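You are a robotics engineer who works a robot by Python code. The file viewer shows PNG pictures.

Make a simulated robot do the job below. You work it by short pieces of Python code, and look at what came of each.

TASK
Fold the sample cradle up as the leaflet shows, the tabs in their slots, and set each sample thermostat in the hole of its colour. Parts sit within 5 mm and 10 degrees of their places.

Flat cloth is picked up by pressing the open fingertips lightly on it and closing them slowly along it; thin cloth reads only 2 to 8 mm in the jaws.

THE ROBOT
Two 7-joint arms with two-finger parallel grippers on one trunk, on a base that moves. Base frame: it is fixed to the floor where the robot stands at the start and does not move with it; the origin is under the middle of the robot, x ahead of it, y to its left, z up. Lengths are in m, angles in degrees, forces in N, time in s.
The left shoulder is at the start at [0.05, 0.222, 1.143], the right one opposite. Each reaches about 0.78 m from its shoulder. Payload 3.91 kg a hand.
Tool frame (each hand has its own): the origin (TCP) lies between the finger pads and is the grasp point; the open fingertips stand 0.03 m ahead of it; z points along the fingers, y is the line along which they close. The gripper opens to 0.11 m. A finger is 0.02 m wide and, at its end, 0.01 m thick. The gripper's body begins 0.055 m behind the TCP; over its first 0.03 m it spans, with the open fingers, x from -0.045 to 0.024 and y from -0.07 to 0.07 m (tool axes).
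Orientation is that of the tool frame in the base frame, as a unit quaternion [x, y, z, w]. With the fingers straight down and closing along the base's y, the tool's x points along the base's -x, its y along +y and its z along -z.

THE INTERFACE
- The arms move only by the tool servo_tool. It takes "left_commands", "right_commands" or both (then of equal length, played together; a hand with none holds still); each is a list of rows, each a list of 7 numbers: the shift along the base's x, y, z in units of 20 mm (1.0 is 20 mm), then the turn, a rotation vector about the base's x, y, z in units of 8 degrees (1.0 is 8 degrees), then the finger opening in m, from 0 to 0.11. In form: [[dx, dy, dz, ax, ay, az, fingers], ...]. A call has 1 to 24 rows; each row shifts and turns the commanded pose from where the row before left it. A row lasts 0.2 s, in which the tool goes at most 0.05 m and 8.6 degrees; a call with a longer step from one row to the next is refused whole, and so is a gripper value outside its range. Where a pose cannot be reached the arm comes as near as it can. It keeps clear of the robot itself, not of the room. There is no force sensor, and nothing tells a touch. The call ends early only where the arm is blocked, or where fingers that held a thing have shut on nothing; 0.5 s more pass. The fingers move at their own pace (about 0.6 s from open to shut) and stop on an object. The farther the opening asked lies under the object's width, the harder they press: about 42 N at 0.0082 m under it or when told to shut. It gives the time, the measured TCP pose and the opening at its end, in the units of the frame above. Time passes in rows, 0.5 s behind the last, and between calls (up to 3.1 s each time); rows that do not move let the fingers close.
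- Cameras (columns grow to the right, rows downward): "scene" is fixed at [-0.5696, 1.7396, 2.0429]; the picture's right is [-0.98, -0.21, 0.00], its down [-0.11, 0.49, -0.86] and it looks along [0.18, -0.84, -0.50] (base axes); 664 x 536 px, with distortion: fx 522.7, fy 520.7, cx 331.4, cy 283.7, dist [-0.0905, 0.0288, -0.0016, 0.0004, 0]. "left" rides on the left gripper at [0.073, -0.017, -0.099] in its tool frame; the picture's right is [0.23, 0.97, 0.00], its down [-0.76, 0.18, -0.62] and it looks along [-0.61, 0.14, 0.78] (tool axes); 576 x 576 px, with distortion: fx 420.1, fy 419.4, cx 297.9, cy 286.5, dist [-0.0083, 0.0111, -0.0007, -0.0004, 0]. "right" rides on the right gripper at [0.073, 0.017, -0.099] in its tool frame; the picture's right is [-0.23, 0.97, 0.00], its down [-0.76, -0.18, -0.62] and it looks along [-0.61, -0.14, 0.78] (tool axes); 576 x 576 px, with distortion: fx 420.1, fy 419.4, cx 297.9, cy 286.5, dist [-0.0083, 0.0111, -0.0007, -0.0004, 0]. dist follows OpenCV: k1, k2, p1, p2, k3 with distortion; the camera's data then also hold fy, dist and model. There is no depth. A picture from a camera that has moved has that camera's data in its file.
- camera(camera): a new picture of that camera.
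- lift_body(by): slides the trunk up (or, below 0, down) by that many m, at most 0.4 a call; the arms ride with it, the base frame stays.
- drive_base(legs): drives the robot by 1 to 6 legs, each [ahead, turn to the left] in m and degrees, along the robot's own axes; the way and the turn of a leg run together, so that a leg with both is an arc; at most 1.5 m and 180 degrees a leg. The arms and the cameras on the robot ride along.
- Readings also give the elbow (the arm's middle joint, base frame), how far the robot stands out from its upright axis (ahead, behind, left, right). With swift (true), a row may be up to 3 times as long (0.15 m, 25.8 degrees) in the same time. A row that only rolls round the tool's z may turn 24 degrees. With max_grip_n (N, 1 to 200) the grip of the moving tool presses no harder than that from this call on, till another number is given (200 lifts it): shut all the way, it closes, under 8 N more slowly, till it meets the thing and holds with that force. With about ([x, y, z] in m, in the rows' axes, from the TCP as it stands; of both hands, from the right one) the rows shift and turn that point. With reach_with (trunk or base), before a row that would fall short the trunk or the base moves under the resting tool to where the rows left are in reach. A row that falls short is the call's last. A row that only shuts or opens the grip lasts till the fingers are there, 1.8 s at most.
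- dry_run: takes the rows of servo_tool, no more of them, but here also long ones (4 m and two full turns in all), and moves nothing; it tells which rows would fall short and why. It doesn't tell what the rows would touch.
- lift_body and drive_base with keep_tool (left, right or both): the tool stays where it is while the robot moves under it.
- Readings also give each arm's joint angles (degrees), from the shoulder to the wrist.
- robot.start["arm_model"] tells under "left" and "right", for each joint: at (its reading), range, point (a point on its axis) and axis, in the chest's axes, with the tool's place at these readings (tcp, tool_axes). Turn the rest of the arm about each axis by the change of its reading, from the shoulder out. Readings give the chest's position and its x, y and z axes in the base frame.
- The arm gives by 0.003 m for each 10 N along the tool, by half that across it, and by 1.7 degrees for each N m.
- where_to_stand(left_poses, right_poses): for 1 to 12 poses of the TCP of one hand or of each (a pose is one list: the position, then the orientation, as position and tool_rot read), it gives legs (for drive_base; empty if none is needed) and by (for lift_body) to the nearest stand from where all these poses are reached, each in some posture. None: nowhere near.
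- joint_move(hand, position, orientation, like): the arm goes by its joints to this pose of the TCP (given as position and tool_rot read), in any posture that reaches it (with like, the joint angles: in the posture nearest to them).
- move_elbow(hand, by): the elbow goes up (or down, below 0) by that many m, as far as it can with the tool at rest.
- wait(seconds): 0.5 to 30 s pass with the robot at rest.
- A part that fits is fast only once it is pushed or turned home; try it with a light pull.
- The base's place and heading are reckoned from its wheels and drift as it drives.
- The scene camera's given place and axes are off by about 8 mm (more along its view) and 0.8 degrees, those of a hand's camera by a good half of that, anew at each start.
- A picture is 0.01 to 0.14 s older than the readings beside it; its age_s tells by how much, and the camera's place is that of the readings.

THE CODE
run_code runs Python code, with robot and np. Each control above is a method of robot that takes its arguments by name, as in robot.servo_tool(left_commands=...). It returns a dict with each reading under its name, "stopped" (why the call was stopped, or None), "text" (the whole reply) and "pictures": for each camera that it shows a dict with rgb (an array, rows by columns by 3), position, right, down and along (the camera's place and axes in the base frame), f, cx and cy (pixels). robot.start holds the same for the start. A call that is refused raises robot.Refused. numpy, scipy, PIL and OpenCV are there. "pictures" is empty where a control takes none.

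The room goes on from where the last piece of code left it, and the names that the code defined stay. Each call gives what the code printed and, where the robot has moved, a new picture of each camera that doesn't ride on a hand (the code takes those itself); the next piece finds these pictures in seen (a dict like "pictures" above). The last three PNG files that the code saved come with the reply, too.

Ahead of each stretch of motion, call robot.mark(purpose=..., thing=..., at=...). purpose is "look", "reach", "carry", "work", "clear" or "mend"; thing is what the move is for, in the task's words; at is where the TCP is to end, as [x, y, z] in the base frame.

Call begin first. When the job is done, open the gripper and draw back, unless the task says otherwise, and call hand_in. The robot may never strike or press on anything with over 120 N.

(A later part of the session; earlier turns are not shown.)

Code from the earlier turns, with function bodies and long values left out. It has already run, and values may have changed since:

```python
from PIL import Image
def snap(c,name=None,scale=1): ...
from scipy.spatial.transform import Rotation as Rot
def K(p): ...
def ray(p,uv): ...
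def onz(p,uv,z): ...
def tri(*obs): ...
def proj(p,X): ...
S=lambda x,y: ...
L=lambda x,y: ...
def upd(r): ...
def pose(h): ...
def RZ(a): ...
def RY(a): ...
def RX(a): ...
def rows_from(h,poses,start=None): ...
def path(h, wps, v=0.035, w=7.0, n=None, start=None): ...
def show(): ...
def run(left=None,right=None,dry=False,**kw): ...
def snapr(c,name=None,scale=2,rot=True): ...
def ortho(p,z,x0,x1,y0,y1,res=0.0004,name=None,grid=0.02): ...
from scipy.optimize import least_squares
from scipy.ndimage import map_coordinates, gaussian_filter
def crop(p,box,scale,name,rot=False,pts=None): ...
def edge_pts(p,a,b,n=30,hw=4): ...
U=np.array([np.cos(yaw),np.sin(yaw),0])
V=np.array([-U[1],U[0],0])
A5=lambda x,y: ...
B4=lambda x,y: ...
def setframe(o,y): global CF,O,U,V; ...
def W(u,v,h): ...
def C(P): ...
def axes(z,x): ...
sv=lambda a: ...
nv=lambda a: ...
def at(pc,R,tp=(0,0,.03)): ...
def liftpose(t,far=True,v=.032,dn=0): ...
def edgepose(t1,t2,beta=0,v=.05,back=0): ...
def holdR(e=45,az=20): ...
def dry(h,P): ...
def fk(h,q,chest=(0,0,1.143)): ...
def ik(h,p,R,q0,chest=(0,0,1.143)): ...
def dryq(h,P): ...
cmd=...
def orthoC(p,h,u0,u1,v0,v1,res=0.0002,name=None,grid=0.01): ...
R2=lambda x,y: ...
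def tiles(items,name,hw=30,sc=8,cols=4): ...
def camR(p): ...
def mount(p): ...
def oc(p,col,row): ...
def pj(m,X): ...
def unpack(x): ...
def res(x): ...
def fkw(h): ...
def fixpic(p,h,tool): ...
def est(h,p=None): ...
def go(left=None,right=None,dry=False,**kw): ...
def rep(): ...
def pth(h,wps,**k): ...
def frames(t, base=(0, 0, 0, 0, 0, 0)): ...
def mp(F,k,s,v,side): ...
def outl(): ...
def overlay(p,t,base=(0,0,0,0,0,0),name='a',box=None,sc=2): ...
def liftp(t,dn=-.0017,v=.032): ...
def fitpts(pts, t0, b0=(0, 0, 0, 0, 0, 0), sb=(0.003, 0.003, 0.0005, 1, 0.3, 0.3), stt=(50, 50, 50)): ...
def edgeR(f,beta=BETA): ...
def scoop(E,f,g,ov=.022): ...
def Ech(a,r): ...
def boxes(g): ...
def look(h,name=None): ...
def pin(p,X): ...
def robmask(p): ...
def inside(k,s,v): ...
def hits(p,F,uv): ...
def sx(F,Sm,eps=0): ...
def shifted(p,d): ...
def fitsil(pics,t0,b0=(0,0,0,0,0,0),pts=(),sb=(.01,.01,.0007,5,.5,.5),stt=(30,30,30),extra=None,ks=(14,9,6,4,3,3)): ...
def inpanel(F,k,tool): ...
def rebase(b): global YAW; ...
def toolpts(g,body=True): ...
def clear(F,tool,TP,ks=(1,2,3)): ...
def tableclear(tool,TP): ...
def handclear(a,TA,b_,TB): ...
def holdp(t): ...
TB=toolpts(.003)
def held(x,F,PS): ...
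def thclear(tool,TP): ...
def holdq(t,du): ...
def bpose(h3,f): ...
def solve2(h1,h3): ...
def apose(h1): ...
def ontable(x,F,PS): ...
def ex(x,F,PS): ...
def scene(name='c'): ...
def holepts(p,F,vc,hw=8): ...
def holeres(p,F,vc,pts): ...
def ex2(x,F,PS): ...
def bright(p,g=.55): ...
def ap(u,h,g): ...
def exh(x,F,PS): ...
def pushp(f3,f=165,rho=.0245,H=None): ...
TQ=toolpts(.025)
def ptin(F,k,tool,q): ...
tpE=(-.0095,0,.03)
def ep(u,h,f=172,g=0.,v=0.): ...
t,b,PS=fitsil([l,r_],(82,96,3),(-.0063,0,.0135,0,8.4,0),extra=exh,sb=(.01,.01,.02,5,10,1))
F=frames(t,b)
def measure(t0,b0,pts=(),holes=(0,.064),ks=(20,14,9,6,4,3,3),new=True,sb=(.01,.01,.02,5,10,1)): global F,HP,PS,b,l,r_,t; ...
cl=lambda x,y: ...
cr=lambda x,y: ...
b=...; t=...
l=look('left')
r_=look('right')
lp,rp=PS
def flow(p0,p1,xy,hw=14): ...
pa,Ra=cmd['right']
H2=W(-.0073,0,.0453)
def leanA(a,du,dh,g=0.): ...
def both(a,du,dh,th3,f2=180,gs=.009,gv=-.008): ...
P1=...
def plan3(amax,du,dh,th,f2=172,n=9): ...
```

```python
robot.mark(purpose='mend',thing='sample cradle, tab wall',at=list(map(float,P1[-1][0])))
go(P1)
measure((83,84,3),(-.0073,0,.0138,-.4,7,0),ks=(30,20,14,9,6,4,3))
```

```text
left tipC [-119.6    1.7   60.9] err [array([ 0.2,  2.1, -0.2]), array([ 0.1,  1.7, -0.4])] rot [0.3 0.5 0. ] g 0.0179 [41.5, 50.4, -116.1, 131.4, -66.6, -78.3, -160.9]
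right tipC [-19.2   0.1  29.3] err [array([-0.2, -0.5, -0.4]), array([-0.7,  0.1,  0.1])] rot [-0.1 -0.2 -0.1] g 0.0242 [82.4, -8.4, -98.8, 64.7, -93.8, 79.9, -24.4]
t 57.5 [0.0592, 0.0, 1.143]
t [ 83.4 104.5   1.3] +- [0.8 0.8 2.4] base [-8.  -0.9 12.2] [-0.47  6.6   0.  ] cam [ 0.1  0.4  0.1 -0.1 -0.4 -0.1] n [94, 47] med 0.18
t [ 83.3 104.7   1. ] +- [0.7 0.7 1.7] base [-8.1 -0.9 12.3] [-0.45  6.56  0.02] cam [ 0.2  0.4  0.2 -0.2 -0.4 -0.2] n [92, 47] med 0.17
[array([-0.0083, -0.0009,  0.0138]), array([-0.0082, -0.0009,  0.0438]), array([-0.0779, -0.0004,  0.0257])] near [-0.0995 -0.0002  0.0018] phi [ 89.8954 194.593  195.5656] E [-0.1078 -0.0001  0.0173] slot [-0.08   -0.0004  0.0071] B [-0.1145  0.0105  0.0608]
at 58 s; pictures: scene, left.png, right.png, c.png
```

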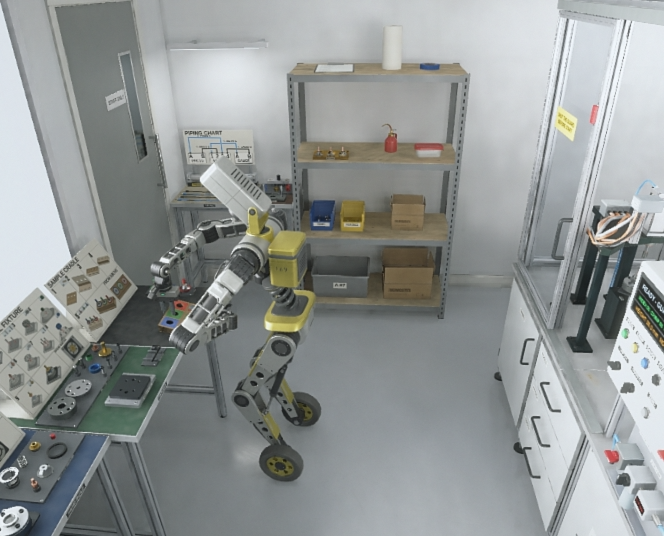

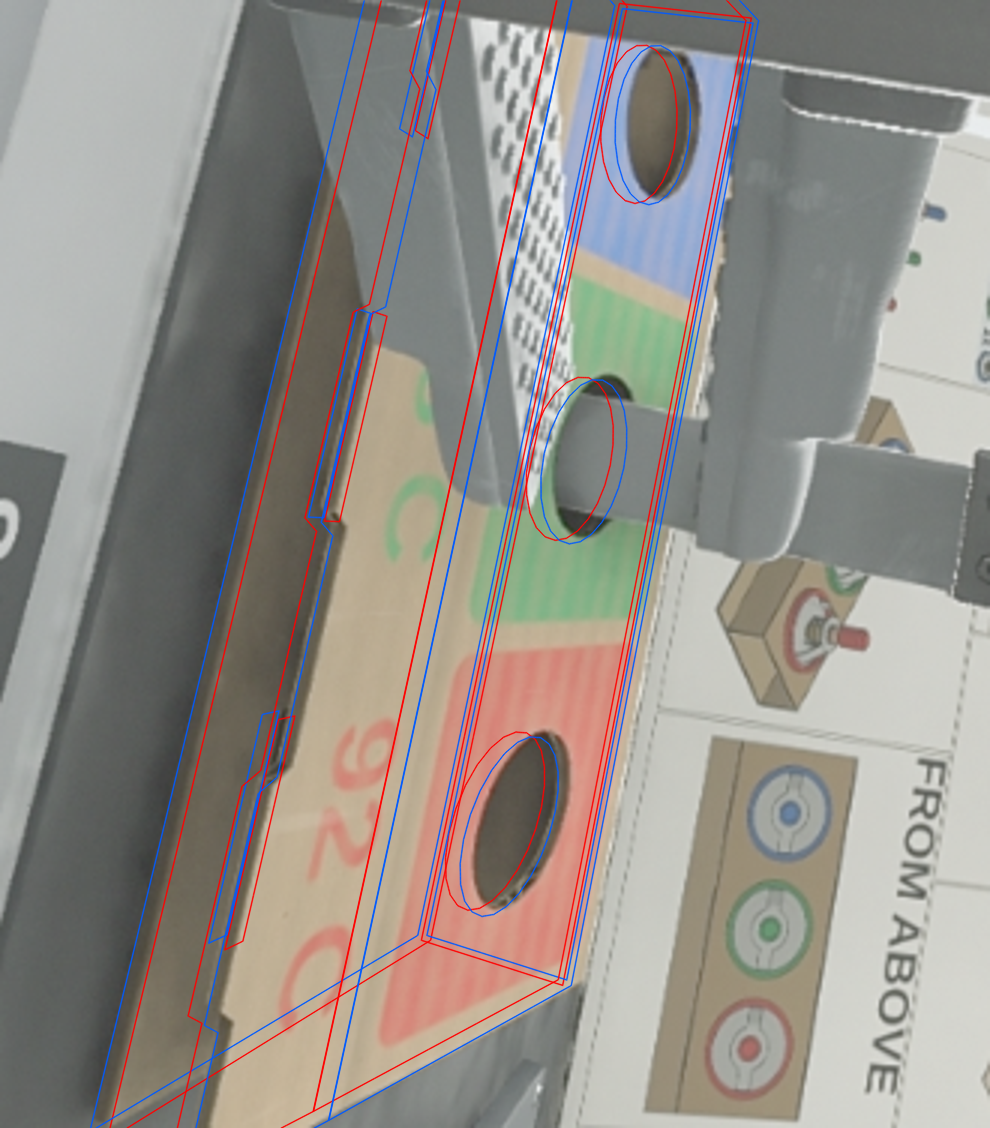

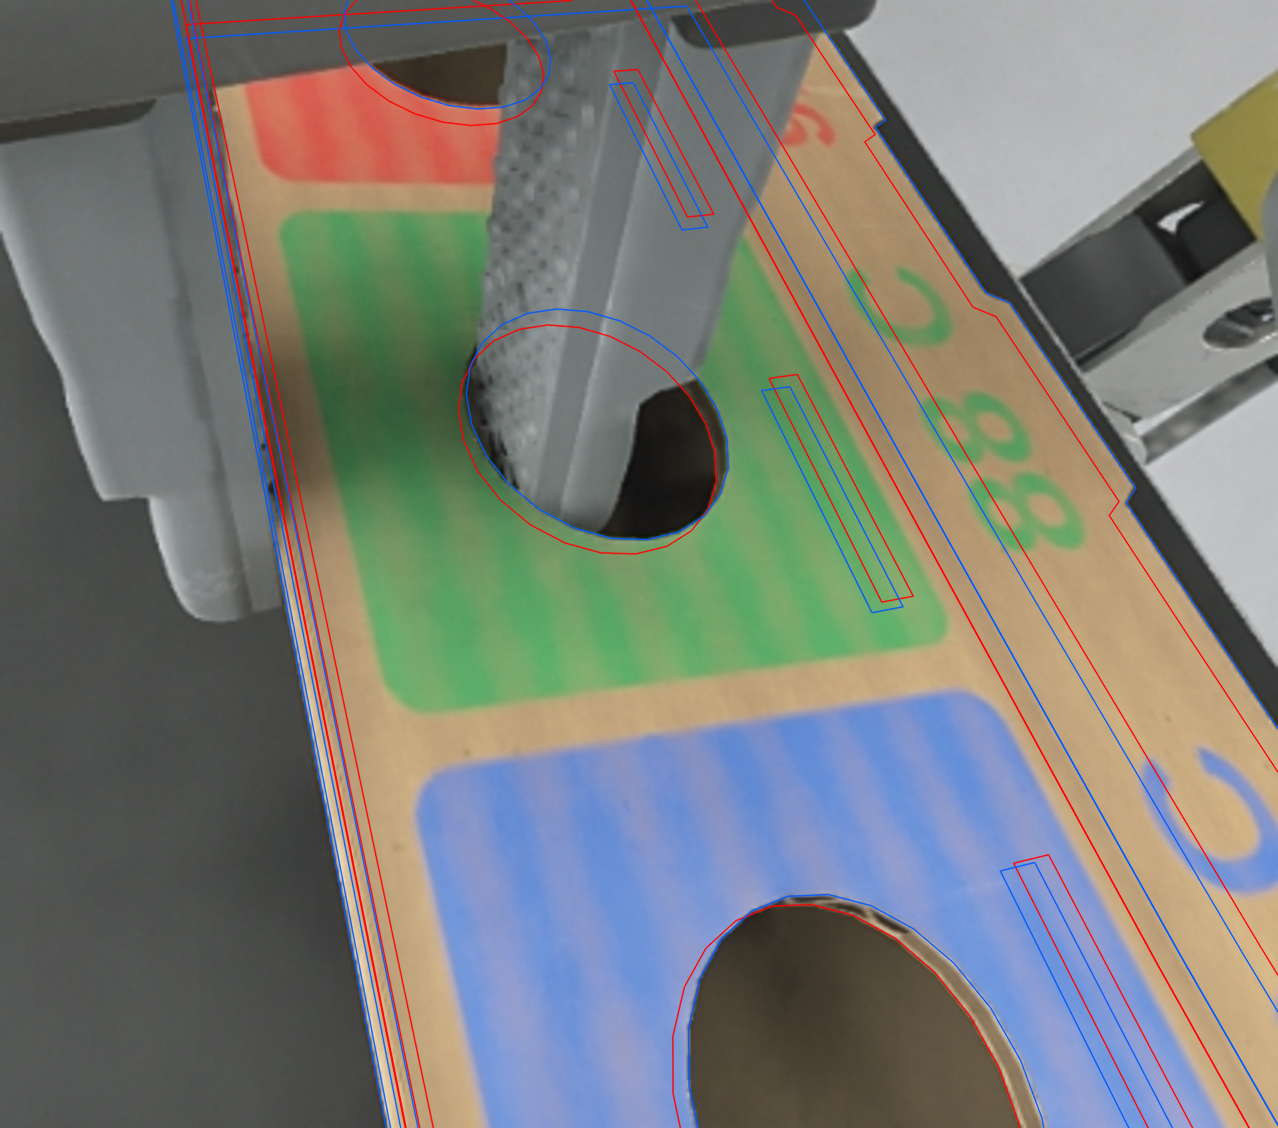

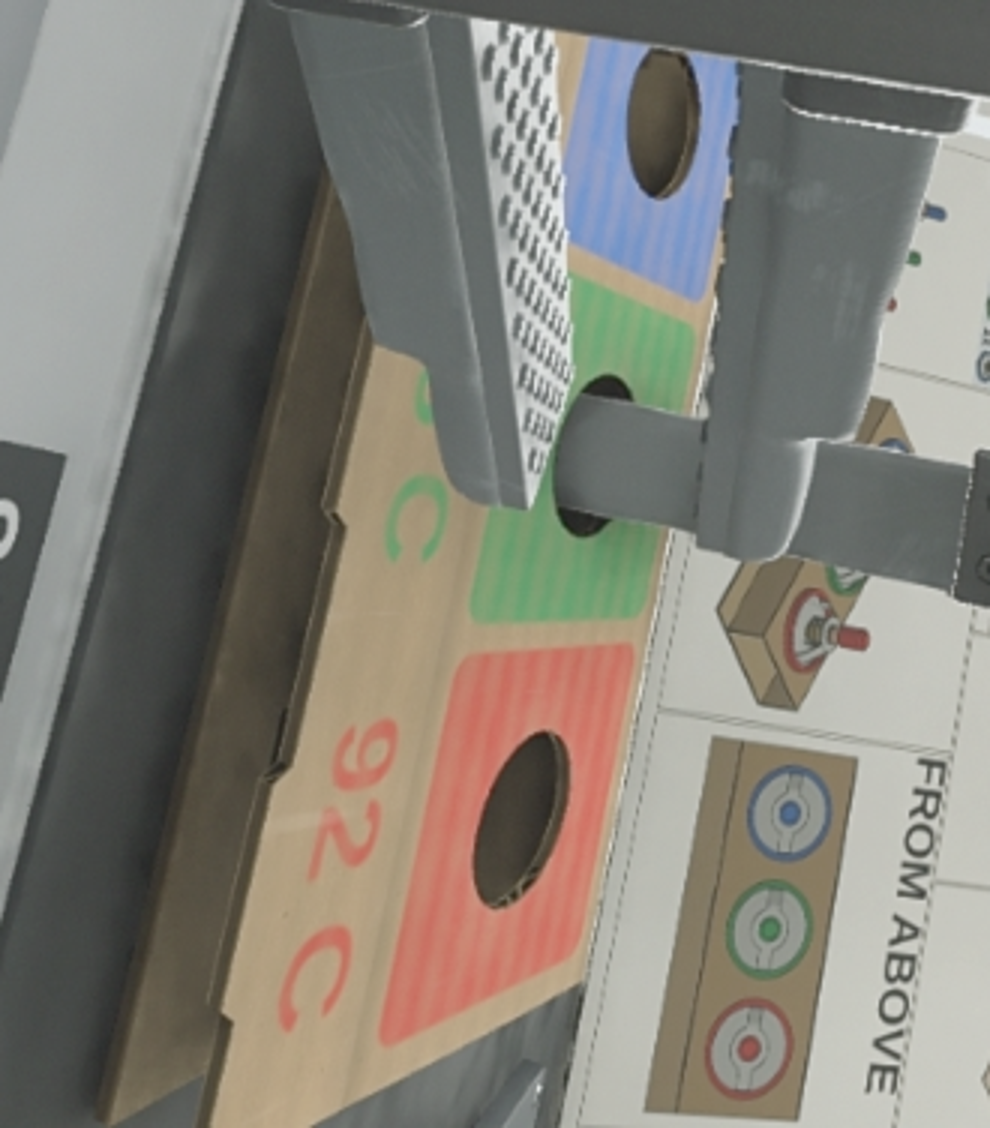

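```python
def measure(t0,b0,pts=(),holes=((-.064,.064),(0,.064)),ks=(20,14,9,6,4,3,3),new=True,sb=(.01,.01,.02,5,10,1),hw=16,extra=None):
    global l,r_,t,b,PS,F
    if new: l=look('left');r_=look('right')
    t,b=np.array(t0,float),np.array(b0,float);PS=[l,r_]
    for kk in (ks,(5,4,3)):
        F=frames(t,b);HH=[(i,vc,holepts(PS[i],F,vc,hw if kk==ks else 6)) for i in(0,1) for vc in holes[i]]
        e=lambda x,F,PS:np.concatenate([holeres(PS[i],F,vc,q) for i,vc,q in HH]+[extra(x,F,PS) if extra else np.zeros(0)])
        t,b,PS=fitsil([l,r_],t,b,pts=pts,extra=e,sb=sb,ks=kk)
    F=frames(t,b);print([f[0] for f in F[1:]],'near',C(mp(F,0,-.092,0,-1)),'phi',np.cumsum(t)+b[4],'E',C(mp(F,3,.0311,0,0)),'slot',C(mp(F,0,-.072,0,1)),'B',C(PS[0]['tool'][0]+PS[0]['tool'][1].apply(tpE)))
    for h,p in zip(('left','right'),PS): print(h,'err',(CF.inv().apply(p['tool'][0]-cmd[h][0])*1e3).round(1))
    overlay(bright(PS[0]),t,b,'left',(140,400,800,1152),3);overlay(PS[1],t,b,'right',(300,400,1152,1152),3)
    Image.fromarray(bright(l,.7)['rgb'][::-1,::-1][200:576,70:400]).resize((990,1128),Image.BICUBIC).save('c.png')
measure(t,b,new=False,ks=(6,4))
pa,Ra=cmd['right'];H2=W(*F[2][0])+(pa-PS[1]['tool'][0]);h2=C(H2);print(h2)
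PA=[leanA(18*k,-.001*k,.014*k) for k in(.2,.5,.8,1)]
robot.mark(purpose='mend',thing='sample cradle',at=list(map(float,PA[-1][0])))
go(None,PA)
h1=h2+[-.001,0,.014]-.03*sv(72)
measure(t,(h1[0],h1[1],h1[2]-.0015,b[3],b[4]-18,0))
```

```text
t [ 82.7 103.7   1.1] +- [0.5 0.6 0.8] base [-6.8 -0.2 13.8] [-0.44  8.43 -0.  ] cam [-0.1 -0.1 -0.3  0.1  0.1  0.3] n [98, 47] med 0.19
t [ 81.3 105.4   1.1] +- [0.4 0.5 0.8] base [-7.8 -0.1 13.8] [-0.43  8.1  -0.01] cam [-0.  -0.1 -0.3  0.1  0.1  0.3] n [98, 47] med 0.17
[array([-0.008 , -0.0001,  0.0153]), array([-0.0077, -0.0001,  0.0453]), array([-0.0773,  0.0004,  0.0268])] near [-0.0989  0.0005  0.0009] phi [ 89.4199 194.8618 195.9179] E [-0.1072  0.0006  0.0183] slot [-0.0795  0.0004  0.0067] B [-0.1148  0.01    0.0604]
left err [ 0.3  1.9 -0.4]
right err [-0.2  0.1  0. ]
[-0.0075 -0.0002  0.0453]
left tipC [-119.3    1.6   60.9] err [array([ 0.3,  1.9, -0.3]), array([ 0.6,  1.7, -0.3])] rot [0.3 0.5 0. ] g 0.0179 [41.5, 50.4, -116.0, 131.4, -66.5, -78.3, -160.9]
right tipC [-23.5  -1.1  46.7] err [array([ 1.1, -2. , -1.8]), array([ 0. , -0.6, -0.2])] rot [-0.3 -0.4 -0.3] g 0.0242 [80.7, -18.5, -94.0, 36.9, -81.7, 94.5, -42.7]
t 59.0 [0.0592, 0.0, 1.143]
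t [ 81.3 105.7  -0. ] +- [0.6 0.6 0.9] base [-17.2  -1.3  29.2] [-0.39 -9.53 -0.37] cam [-0.2 -0.3 -0.1  0.2  0.3  0.1] n [89, 30] med 0.23
t [ 81.4 105.4   0.4] +- [0.6 0.5 0.7] base [-17.1  -1.2  29.3] [-0.53 -9.44 -0.16] cam [-0.1 -0.3 -0.3  0.1  0.3  0.3] n [88, 30] med 0.27
[array([-0.0169, -0.0012,  0.0308]), array([-0.0076, -0.0012,  0.0593]), array([-0.0795, -0.0006,  0.0627])] near [-0.1079 -0.0004  0.0444] phi [ 71.9699 177.3369 177.72  ] E [-0.1106 -0.0003  0.0639] slot [-0.0877 -0.0006  0.0441] B [-0.1146  0.0097  0.0603]
left err [ 0.5  1.7 -0.4]
right err [ 0.8 -0.9 -0.1]
at 59 s; pictures: scene, left.png, right.png, c.png
```

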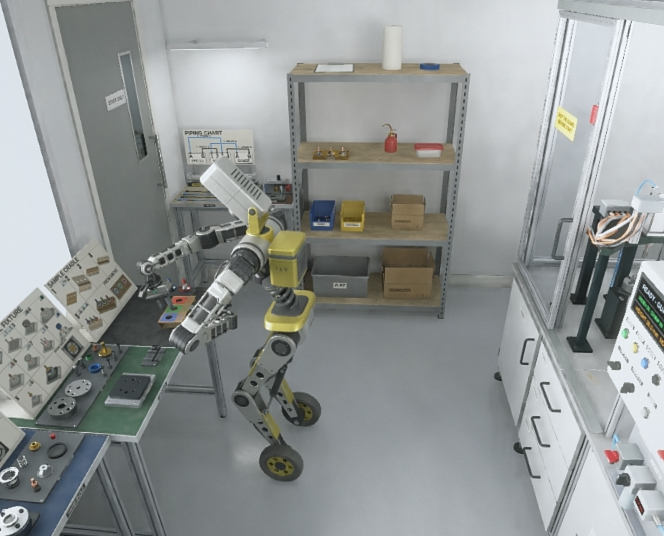

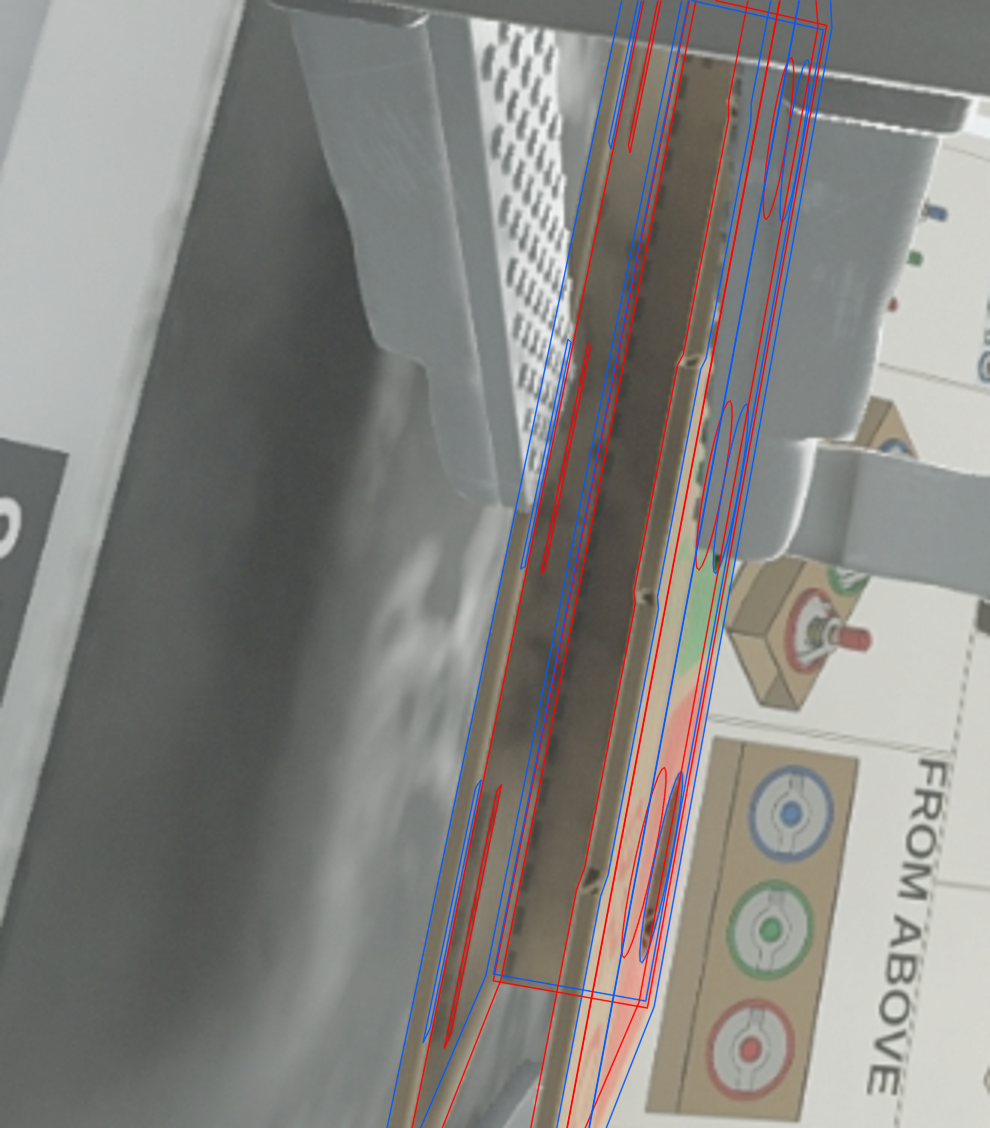

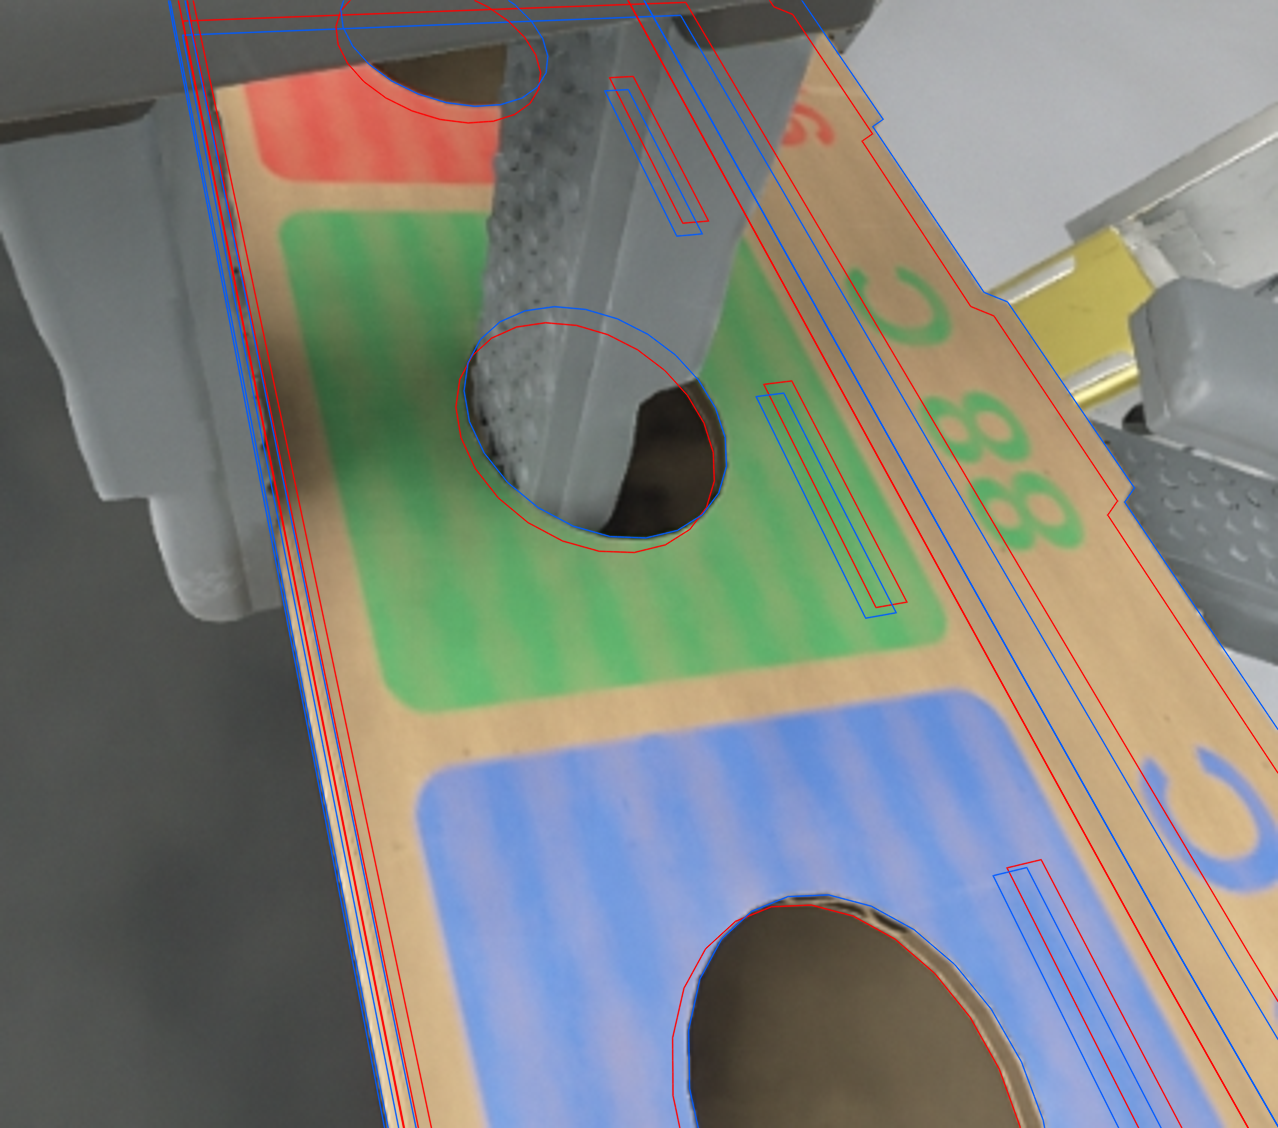

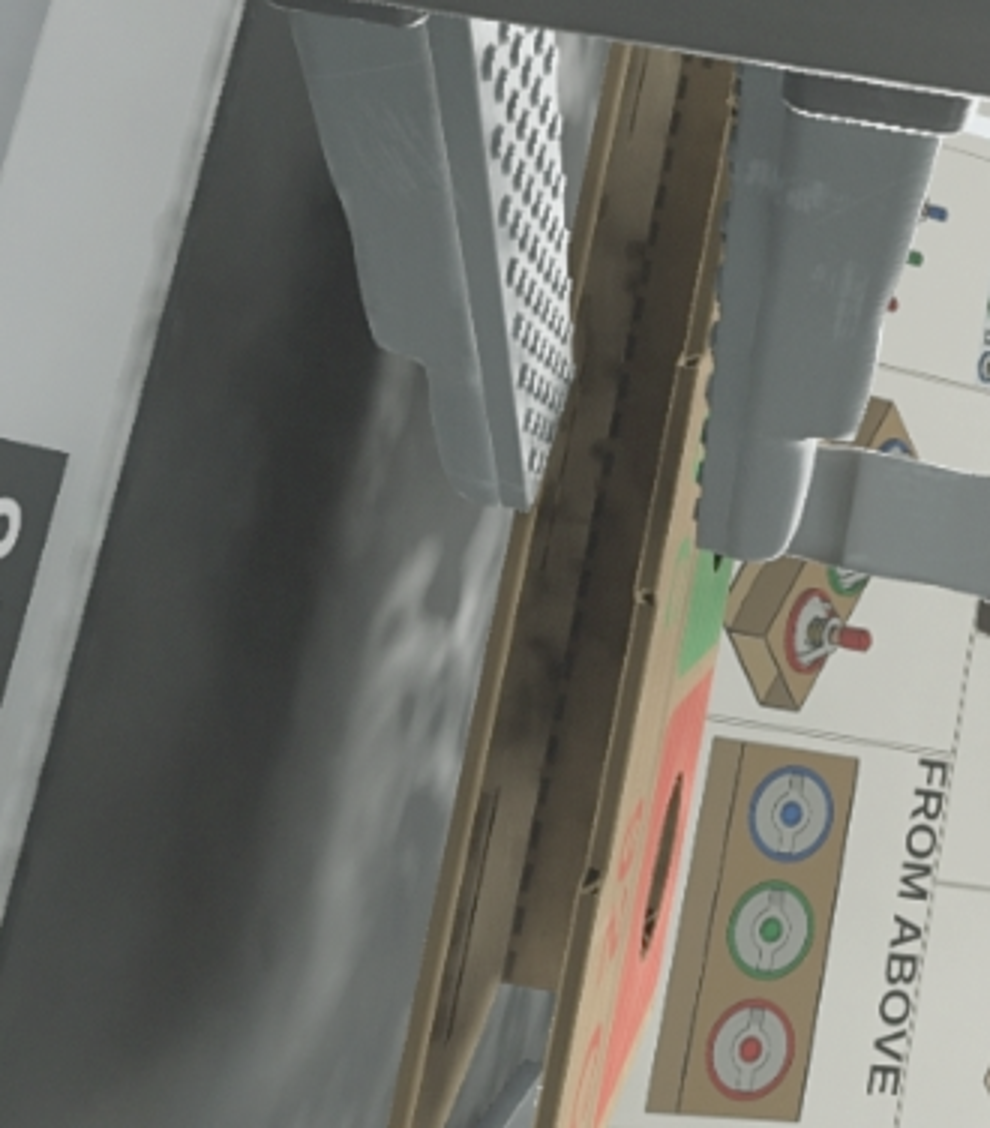

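```python
cmd['left']=(PS[0]['tool'][0],cmd['left'][1]);cmd['right']=(PS[1]['tool'][0],cmd['right'][1])
h2=F[2][0].copy();pa,Ra=cmd['right']
def lp_(u,h,f,g,gc=None,v=0.): R=edgeR(f);return at([u,v,h],R,(-.0095,g/2,.03)),R,(g if gc is None else gc)
def l3(f2,f,g,gc=None,d=(0,0,0),s=.0042):
    q=h2+d+.072*sv(f2)+s*sv(f)+.0015*nv(f);return lp_(q[0],q[2],f,g,gc)
P1=[lp_(-.1145,.0565,174,.018,v=.008),lp_(-.113,.060,174,.018,v=.006),lp_(-.106,.0605,174,.018,v=.004),lp_(-.098,.0608,174,.018,v=.002),lp_(-.090,.0612,174,.018),lp_(-.0838,.0625,174,.018),l3(170,172,.018),l3(163,169,.018),l3(157,166,.016),l3(156,166,.003,0.),l3(156,166,.003,0.)]
ks_=np.linspace(0,1,9)[1:];D=np.array([-.006,0,.040])
Q=[l3(156,166+45*k,.003,0.,D*min(1,1.3*k)) for k in ks_];QA=[(pa+CF.apply(D*min(1,1.3*k)),Ra,0.) for k in ks_]
print([tableclear(q,TB) for q in Q],[handclear(q,TB,a,TQ) for q,a in zip(Q,QA)])
go(P1+Q,[(pa,Ra,0.)]*len(P1)+QA,dry=True)
robot.mark(purpose='reach',thing='sample cradle, tab wall',at=list(map(float,P1[-1][0])))
go(P1)
measure((81.4,85,9),b)
print(inpanel(F,3,PS[0]['tool']))
```

```text
[39.6, 37.3, 36.1, 36.3, 36.0, 34.4, 26.3, 16.4] [35.9, 35.0, 33.9, 32.8, 31.6, 30.4, 29.2, 28.0]
DRY 19 every row is in reach
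left tipC [-83.7  -9.4  89.6] err [array([-1.1, -1.3, -0.8]), array([-1.9, -0.8, -0.6])] rot [ 0.   1.  -0.3] g 0.0021 [50.7, 52.9, -110.2, 138.4, -45.7, -71.9, -163.9]
right tipC [-23.3  -0.8  48.6] err [array([ 0. , -0.1,  0.7]), array([-0.1, -0.1,  1.5])] rot [-0.4 -0.3 -0.4] g 0.0247 [80.8, -18.7, -93.9, 36.4, -81.7, 94.8, -42.8]
t 61.2 [0.0592, 0.0, 1.1434]
t [82.5 86.5  5.9] +- [0.6 0.6 0.7] base [-17.1  -1.7  30.1] [ -0.84 -10.75  -0.37] cam [-0.2  0.2 -0.4  0.2 -0.2  0.4] n [117, 19] med 0.15
t [81.5 87.7  4.3] +- [0.6 0.6 0.7] base [-16.4  -1.3  31.5] [-0.92 -9.53 -0.35] cam [-0.2 -0.1 -0.6  0.2  0.1  0.6] n [177, 23] med 0.14
[array([-0.0161, -0.0013,  0.033 ]), array([-0.0068, -0.0013,  0.0615]), array([-0.0743, -0.0001,  0.0865])] near [-0.1071  0.0001  0.0467] phi [ 71.9946 159.6631 163.9638] E [-0.1042  0.0004  0.0951] slot [-0.0869 -0.0002  0.0464] B [-0.0792 -0.0012  0.0882]
left err [-1.6 -1.1 -0.9]
right err [ 0.3 -0.   1.6]
[ 0.0098 -0.0095 -0.0002]
at 61 s; pictures: scene, left.png, right.png, c.png
```

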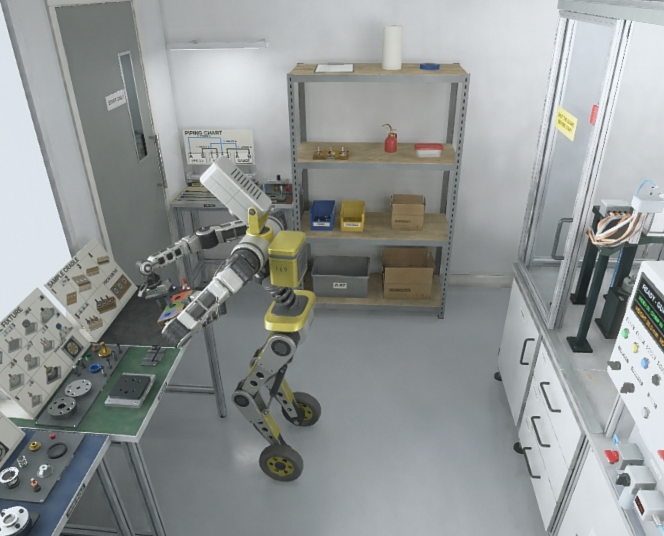

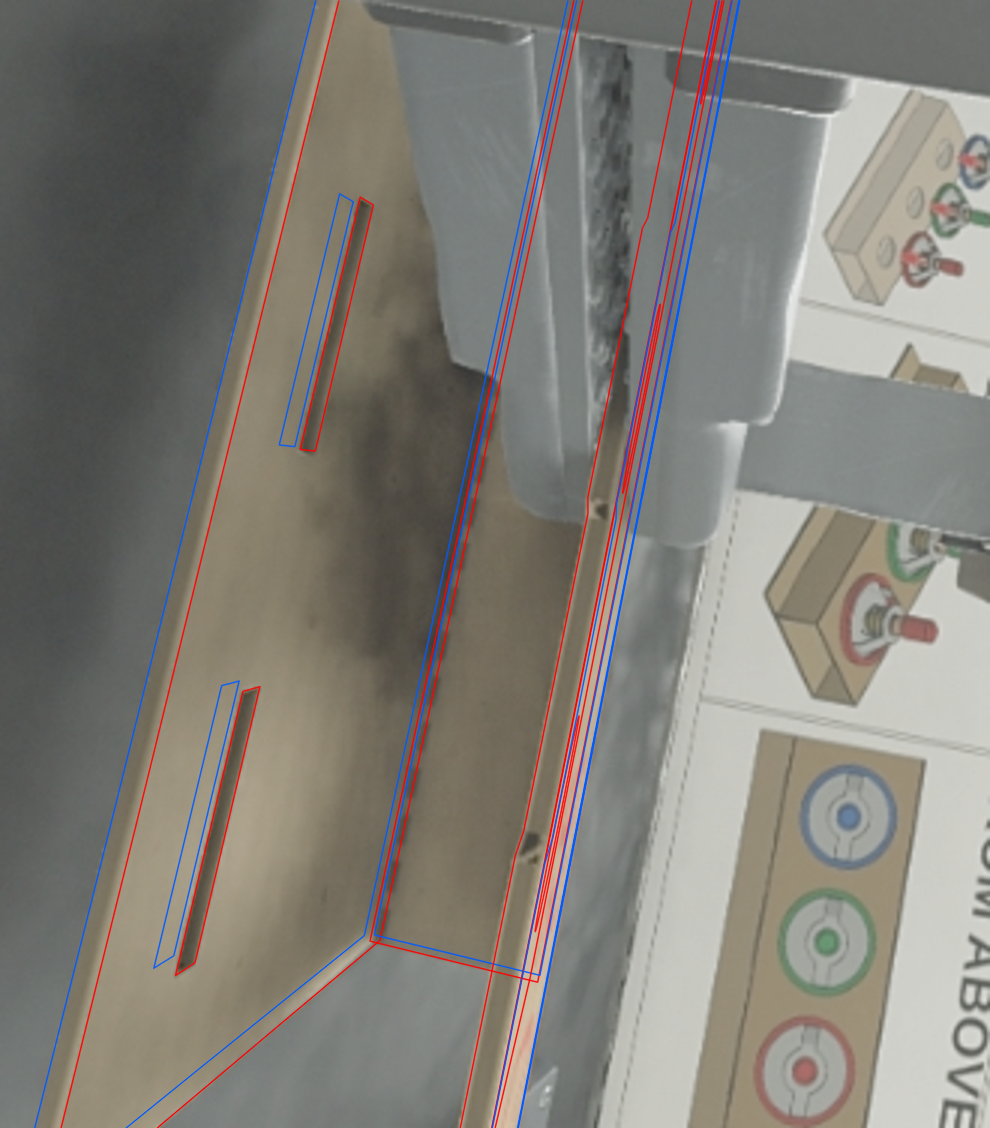

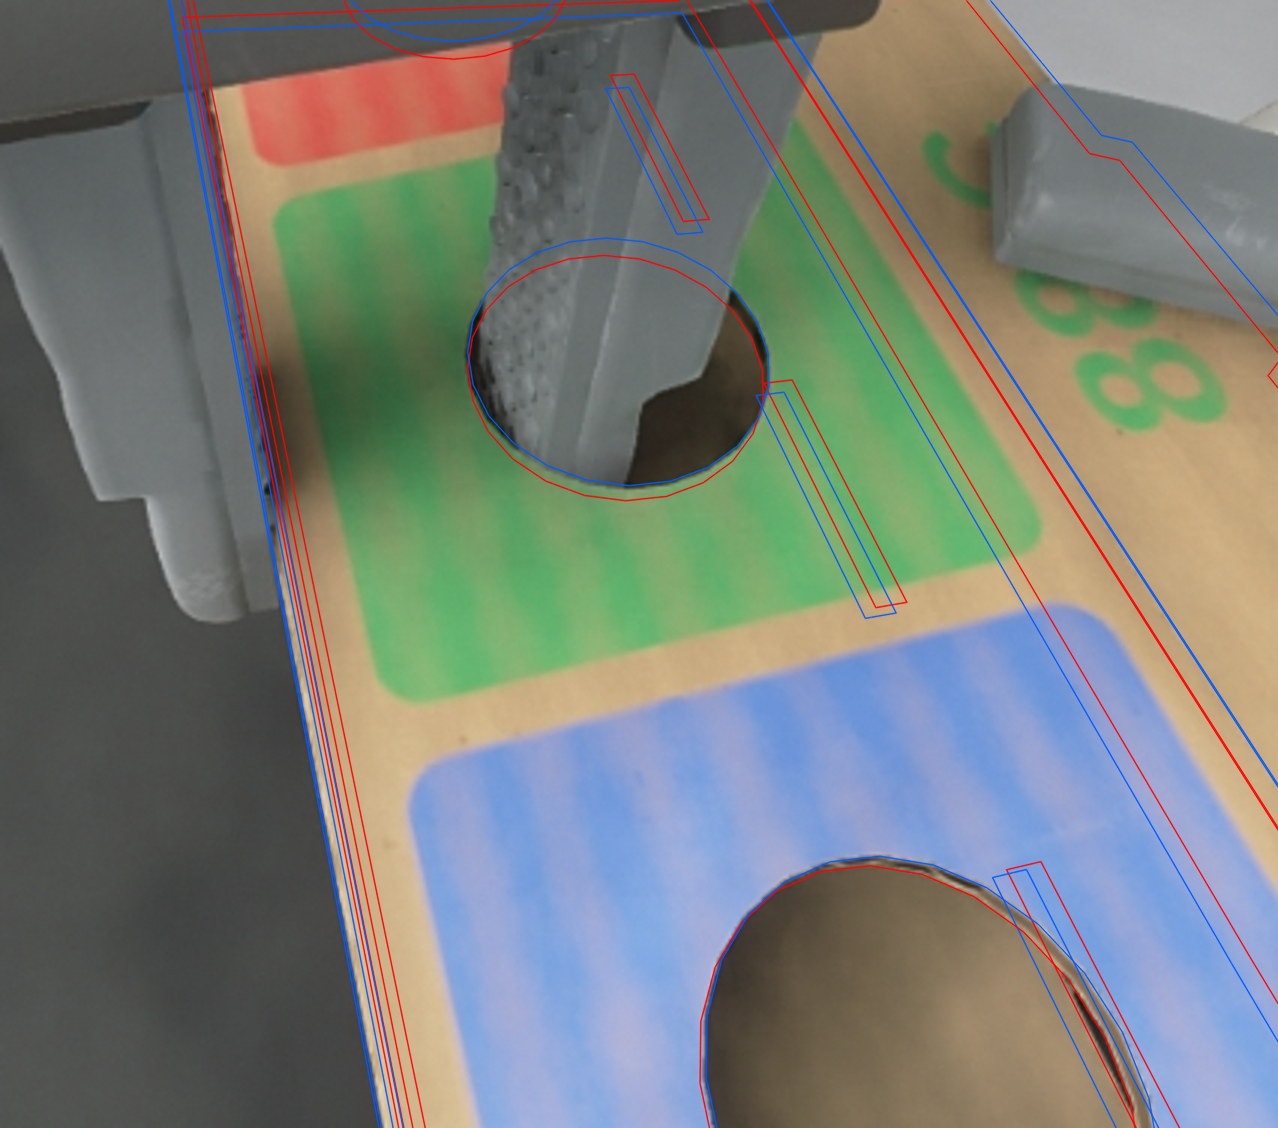

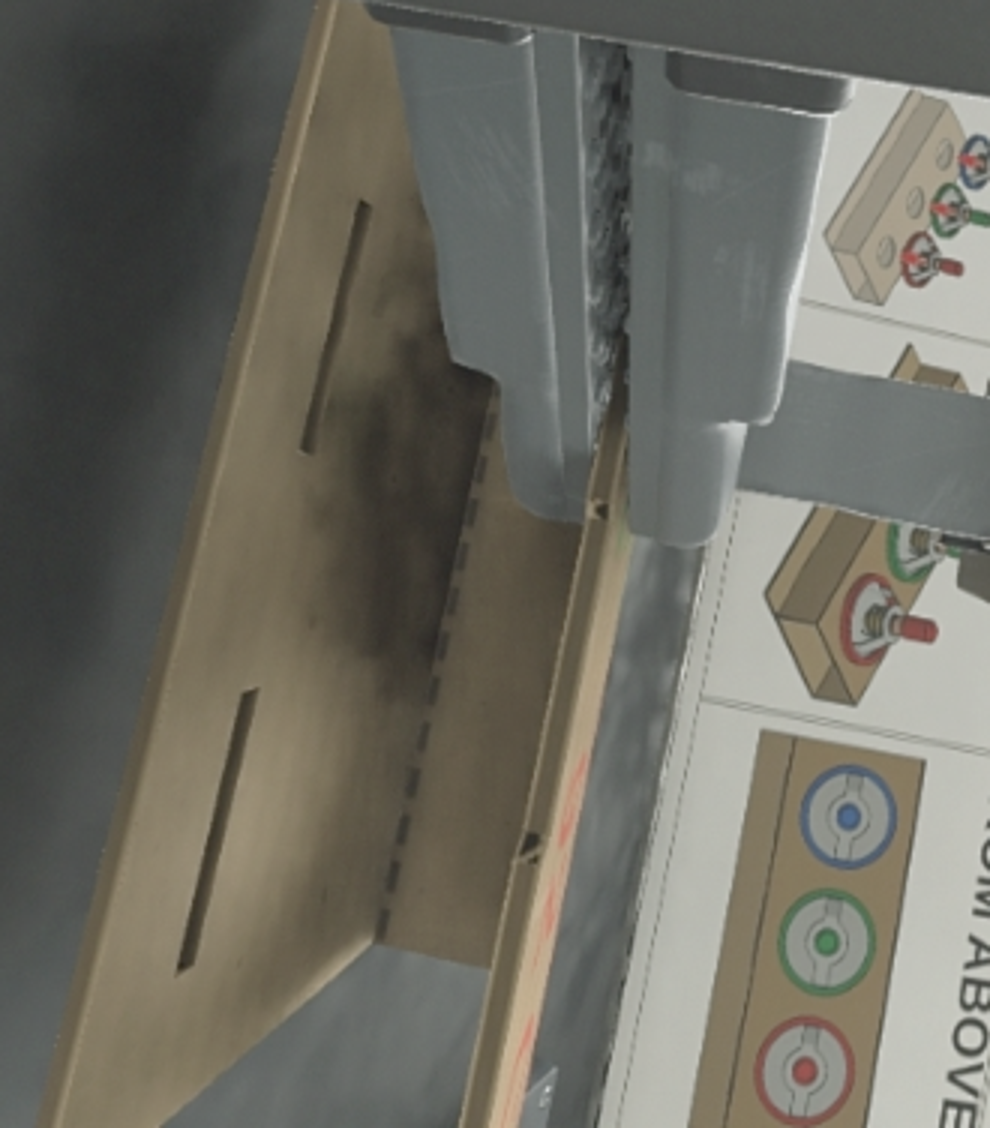

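```python
Q=[l3(156+1.5*min(1,3*k),166+47*k,.003,0.,D*min(1,1.3*k)*[1,1,1.1]) for k in ks_];QA=[(pa+CF.apply(D*min(1,1.3*k)*[1,1,1.1]),Ra,0.) for k in ks_]
print([tableclear(q,TB) for q in Q])
robot.mark(purpose='work',thing='sample cradle, fold 3',at=list(map(float,Q[-1][0])))
go(Q,QA)
measure((81.4,87,48),b+[-.006,0,.043,0,0,0])
print(inpanel(F,3,PS[0]['tool']))
```

```text
[39.3, 36.7, 35.5, 36.1, 35.9, 34.4, 25.6, 15.0]
left tipC [-89.  -9. 124.] err [array([-1.5, -1.2, -2. ]), array([-1.6, -0.3, -1.4])] rot [-0.   0.8 -0.1] g 0.0021 [44.3, 44.3, -114.6, 113.5, -95.0, -86.4, -162.4]
right tipC [-28.5   0.2  91.3] err [array([ 0.6,  0.9, -0.7]), array([0.8, 0.5, 0.3])] rot [ 0.  -0.6 -0.4] g 0.0247 [85.2, -15.7, -91.3, 43.7, -79.6, 97.6, -38.2]
t 63.2 [0.0593, 0.0, 1.1436]
t [80.7 88.1 48.7] +- [0.6 0.6 1.2] base [-21.1  -0.2  75.4] [-0.92 -7.28  0.09] cam [ 0.1 -0.  -0.6 -0.1  0.   0.6] n [109, 29] med 0.2
t [78.6 89.7 49.8] +- [0.8 0.7 1.4] base [-21.8  -0.   75.6] [-0.99 -7.18  0.09] cam [ 0.1  0.1 -0.4 -0.1 -0.1  0.4] n [109, 21] med 0.14
[array([-0.0216, -0.    ,  0.0771]), array([-0.0121, -0.0003,  0.1055]), array([-0.0802,  0.0009,  0.1288])] near [-0.1131  0.0015  0.0871] phi [ 71.3784 161.0913 210.8552] E [-0.1069  0.0014  0.1129] slot [-0.0929  0.0012  0.0876] B [-0.085  -0.0005  0.1268]
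left err [-1.6 -0.5 -1.4]
right err [0.4 0.8 0.5]
[ 0.0098 -0.0098 -0.0006]
at 63 s; pictures: scene, left.png, right.png, c.png
```

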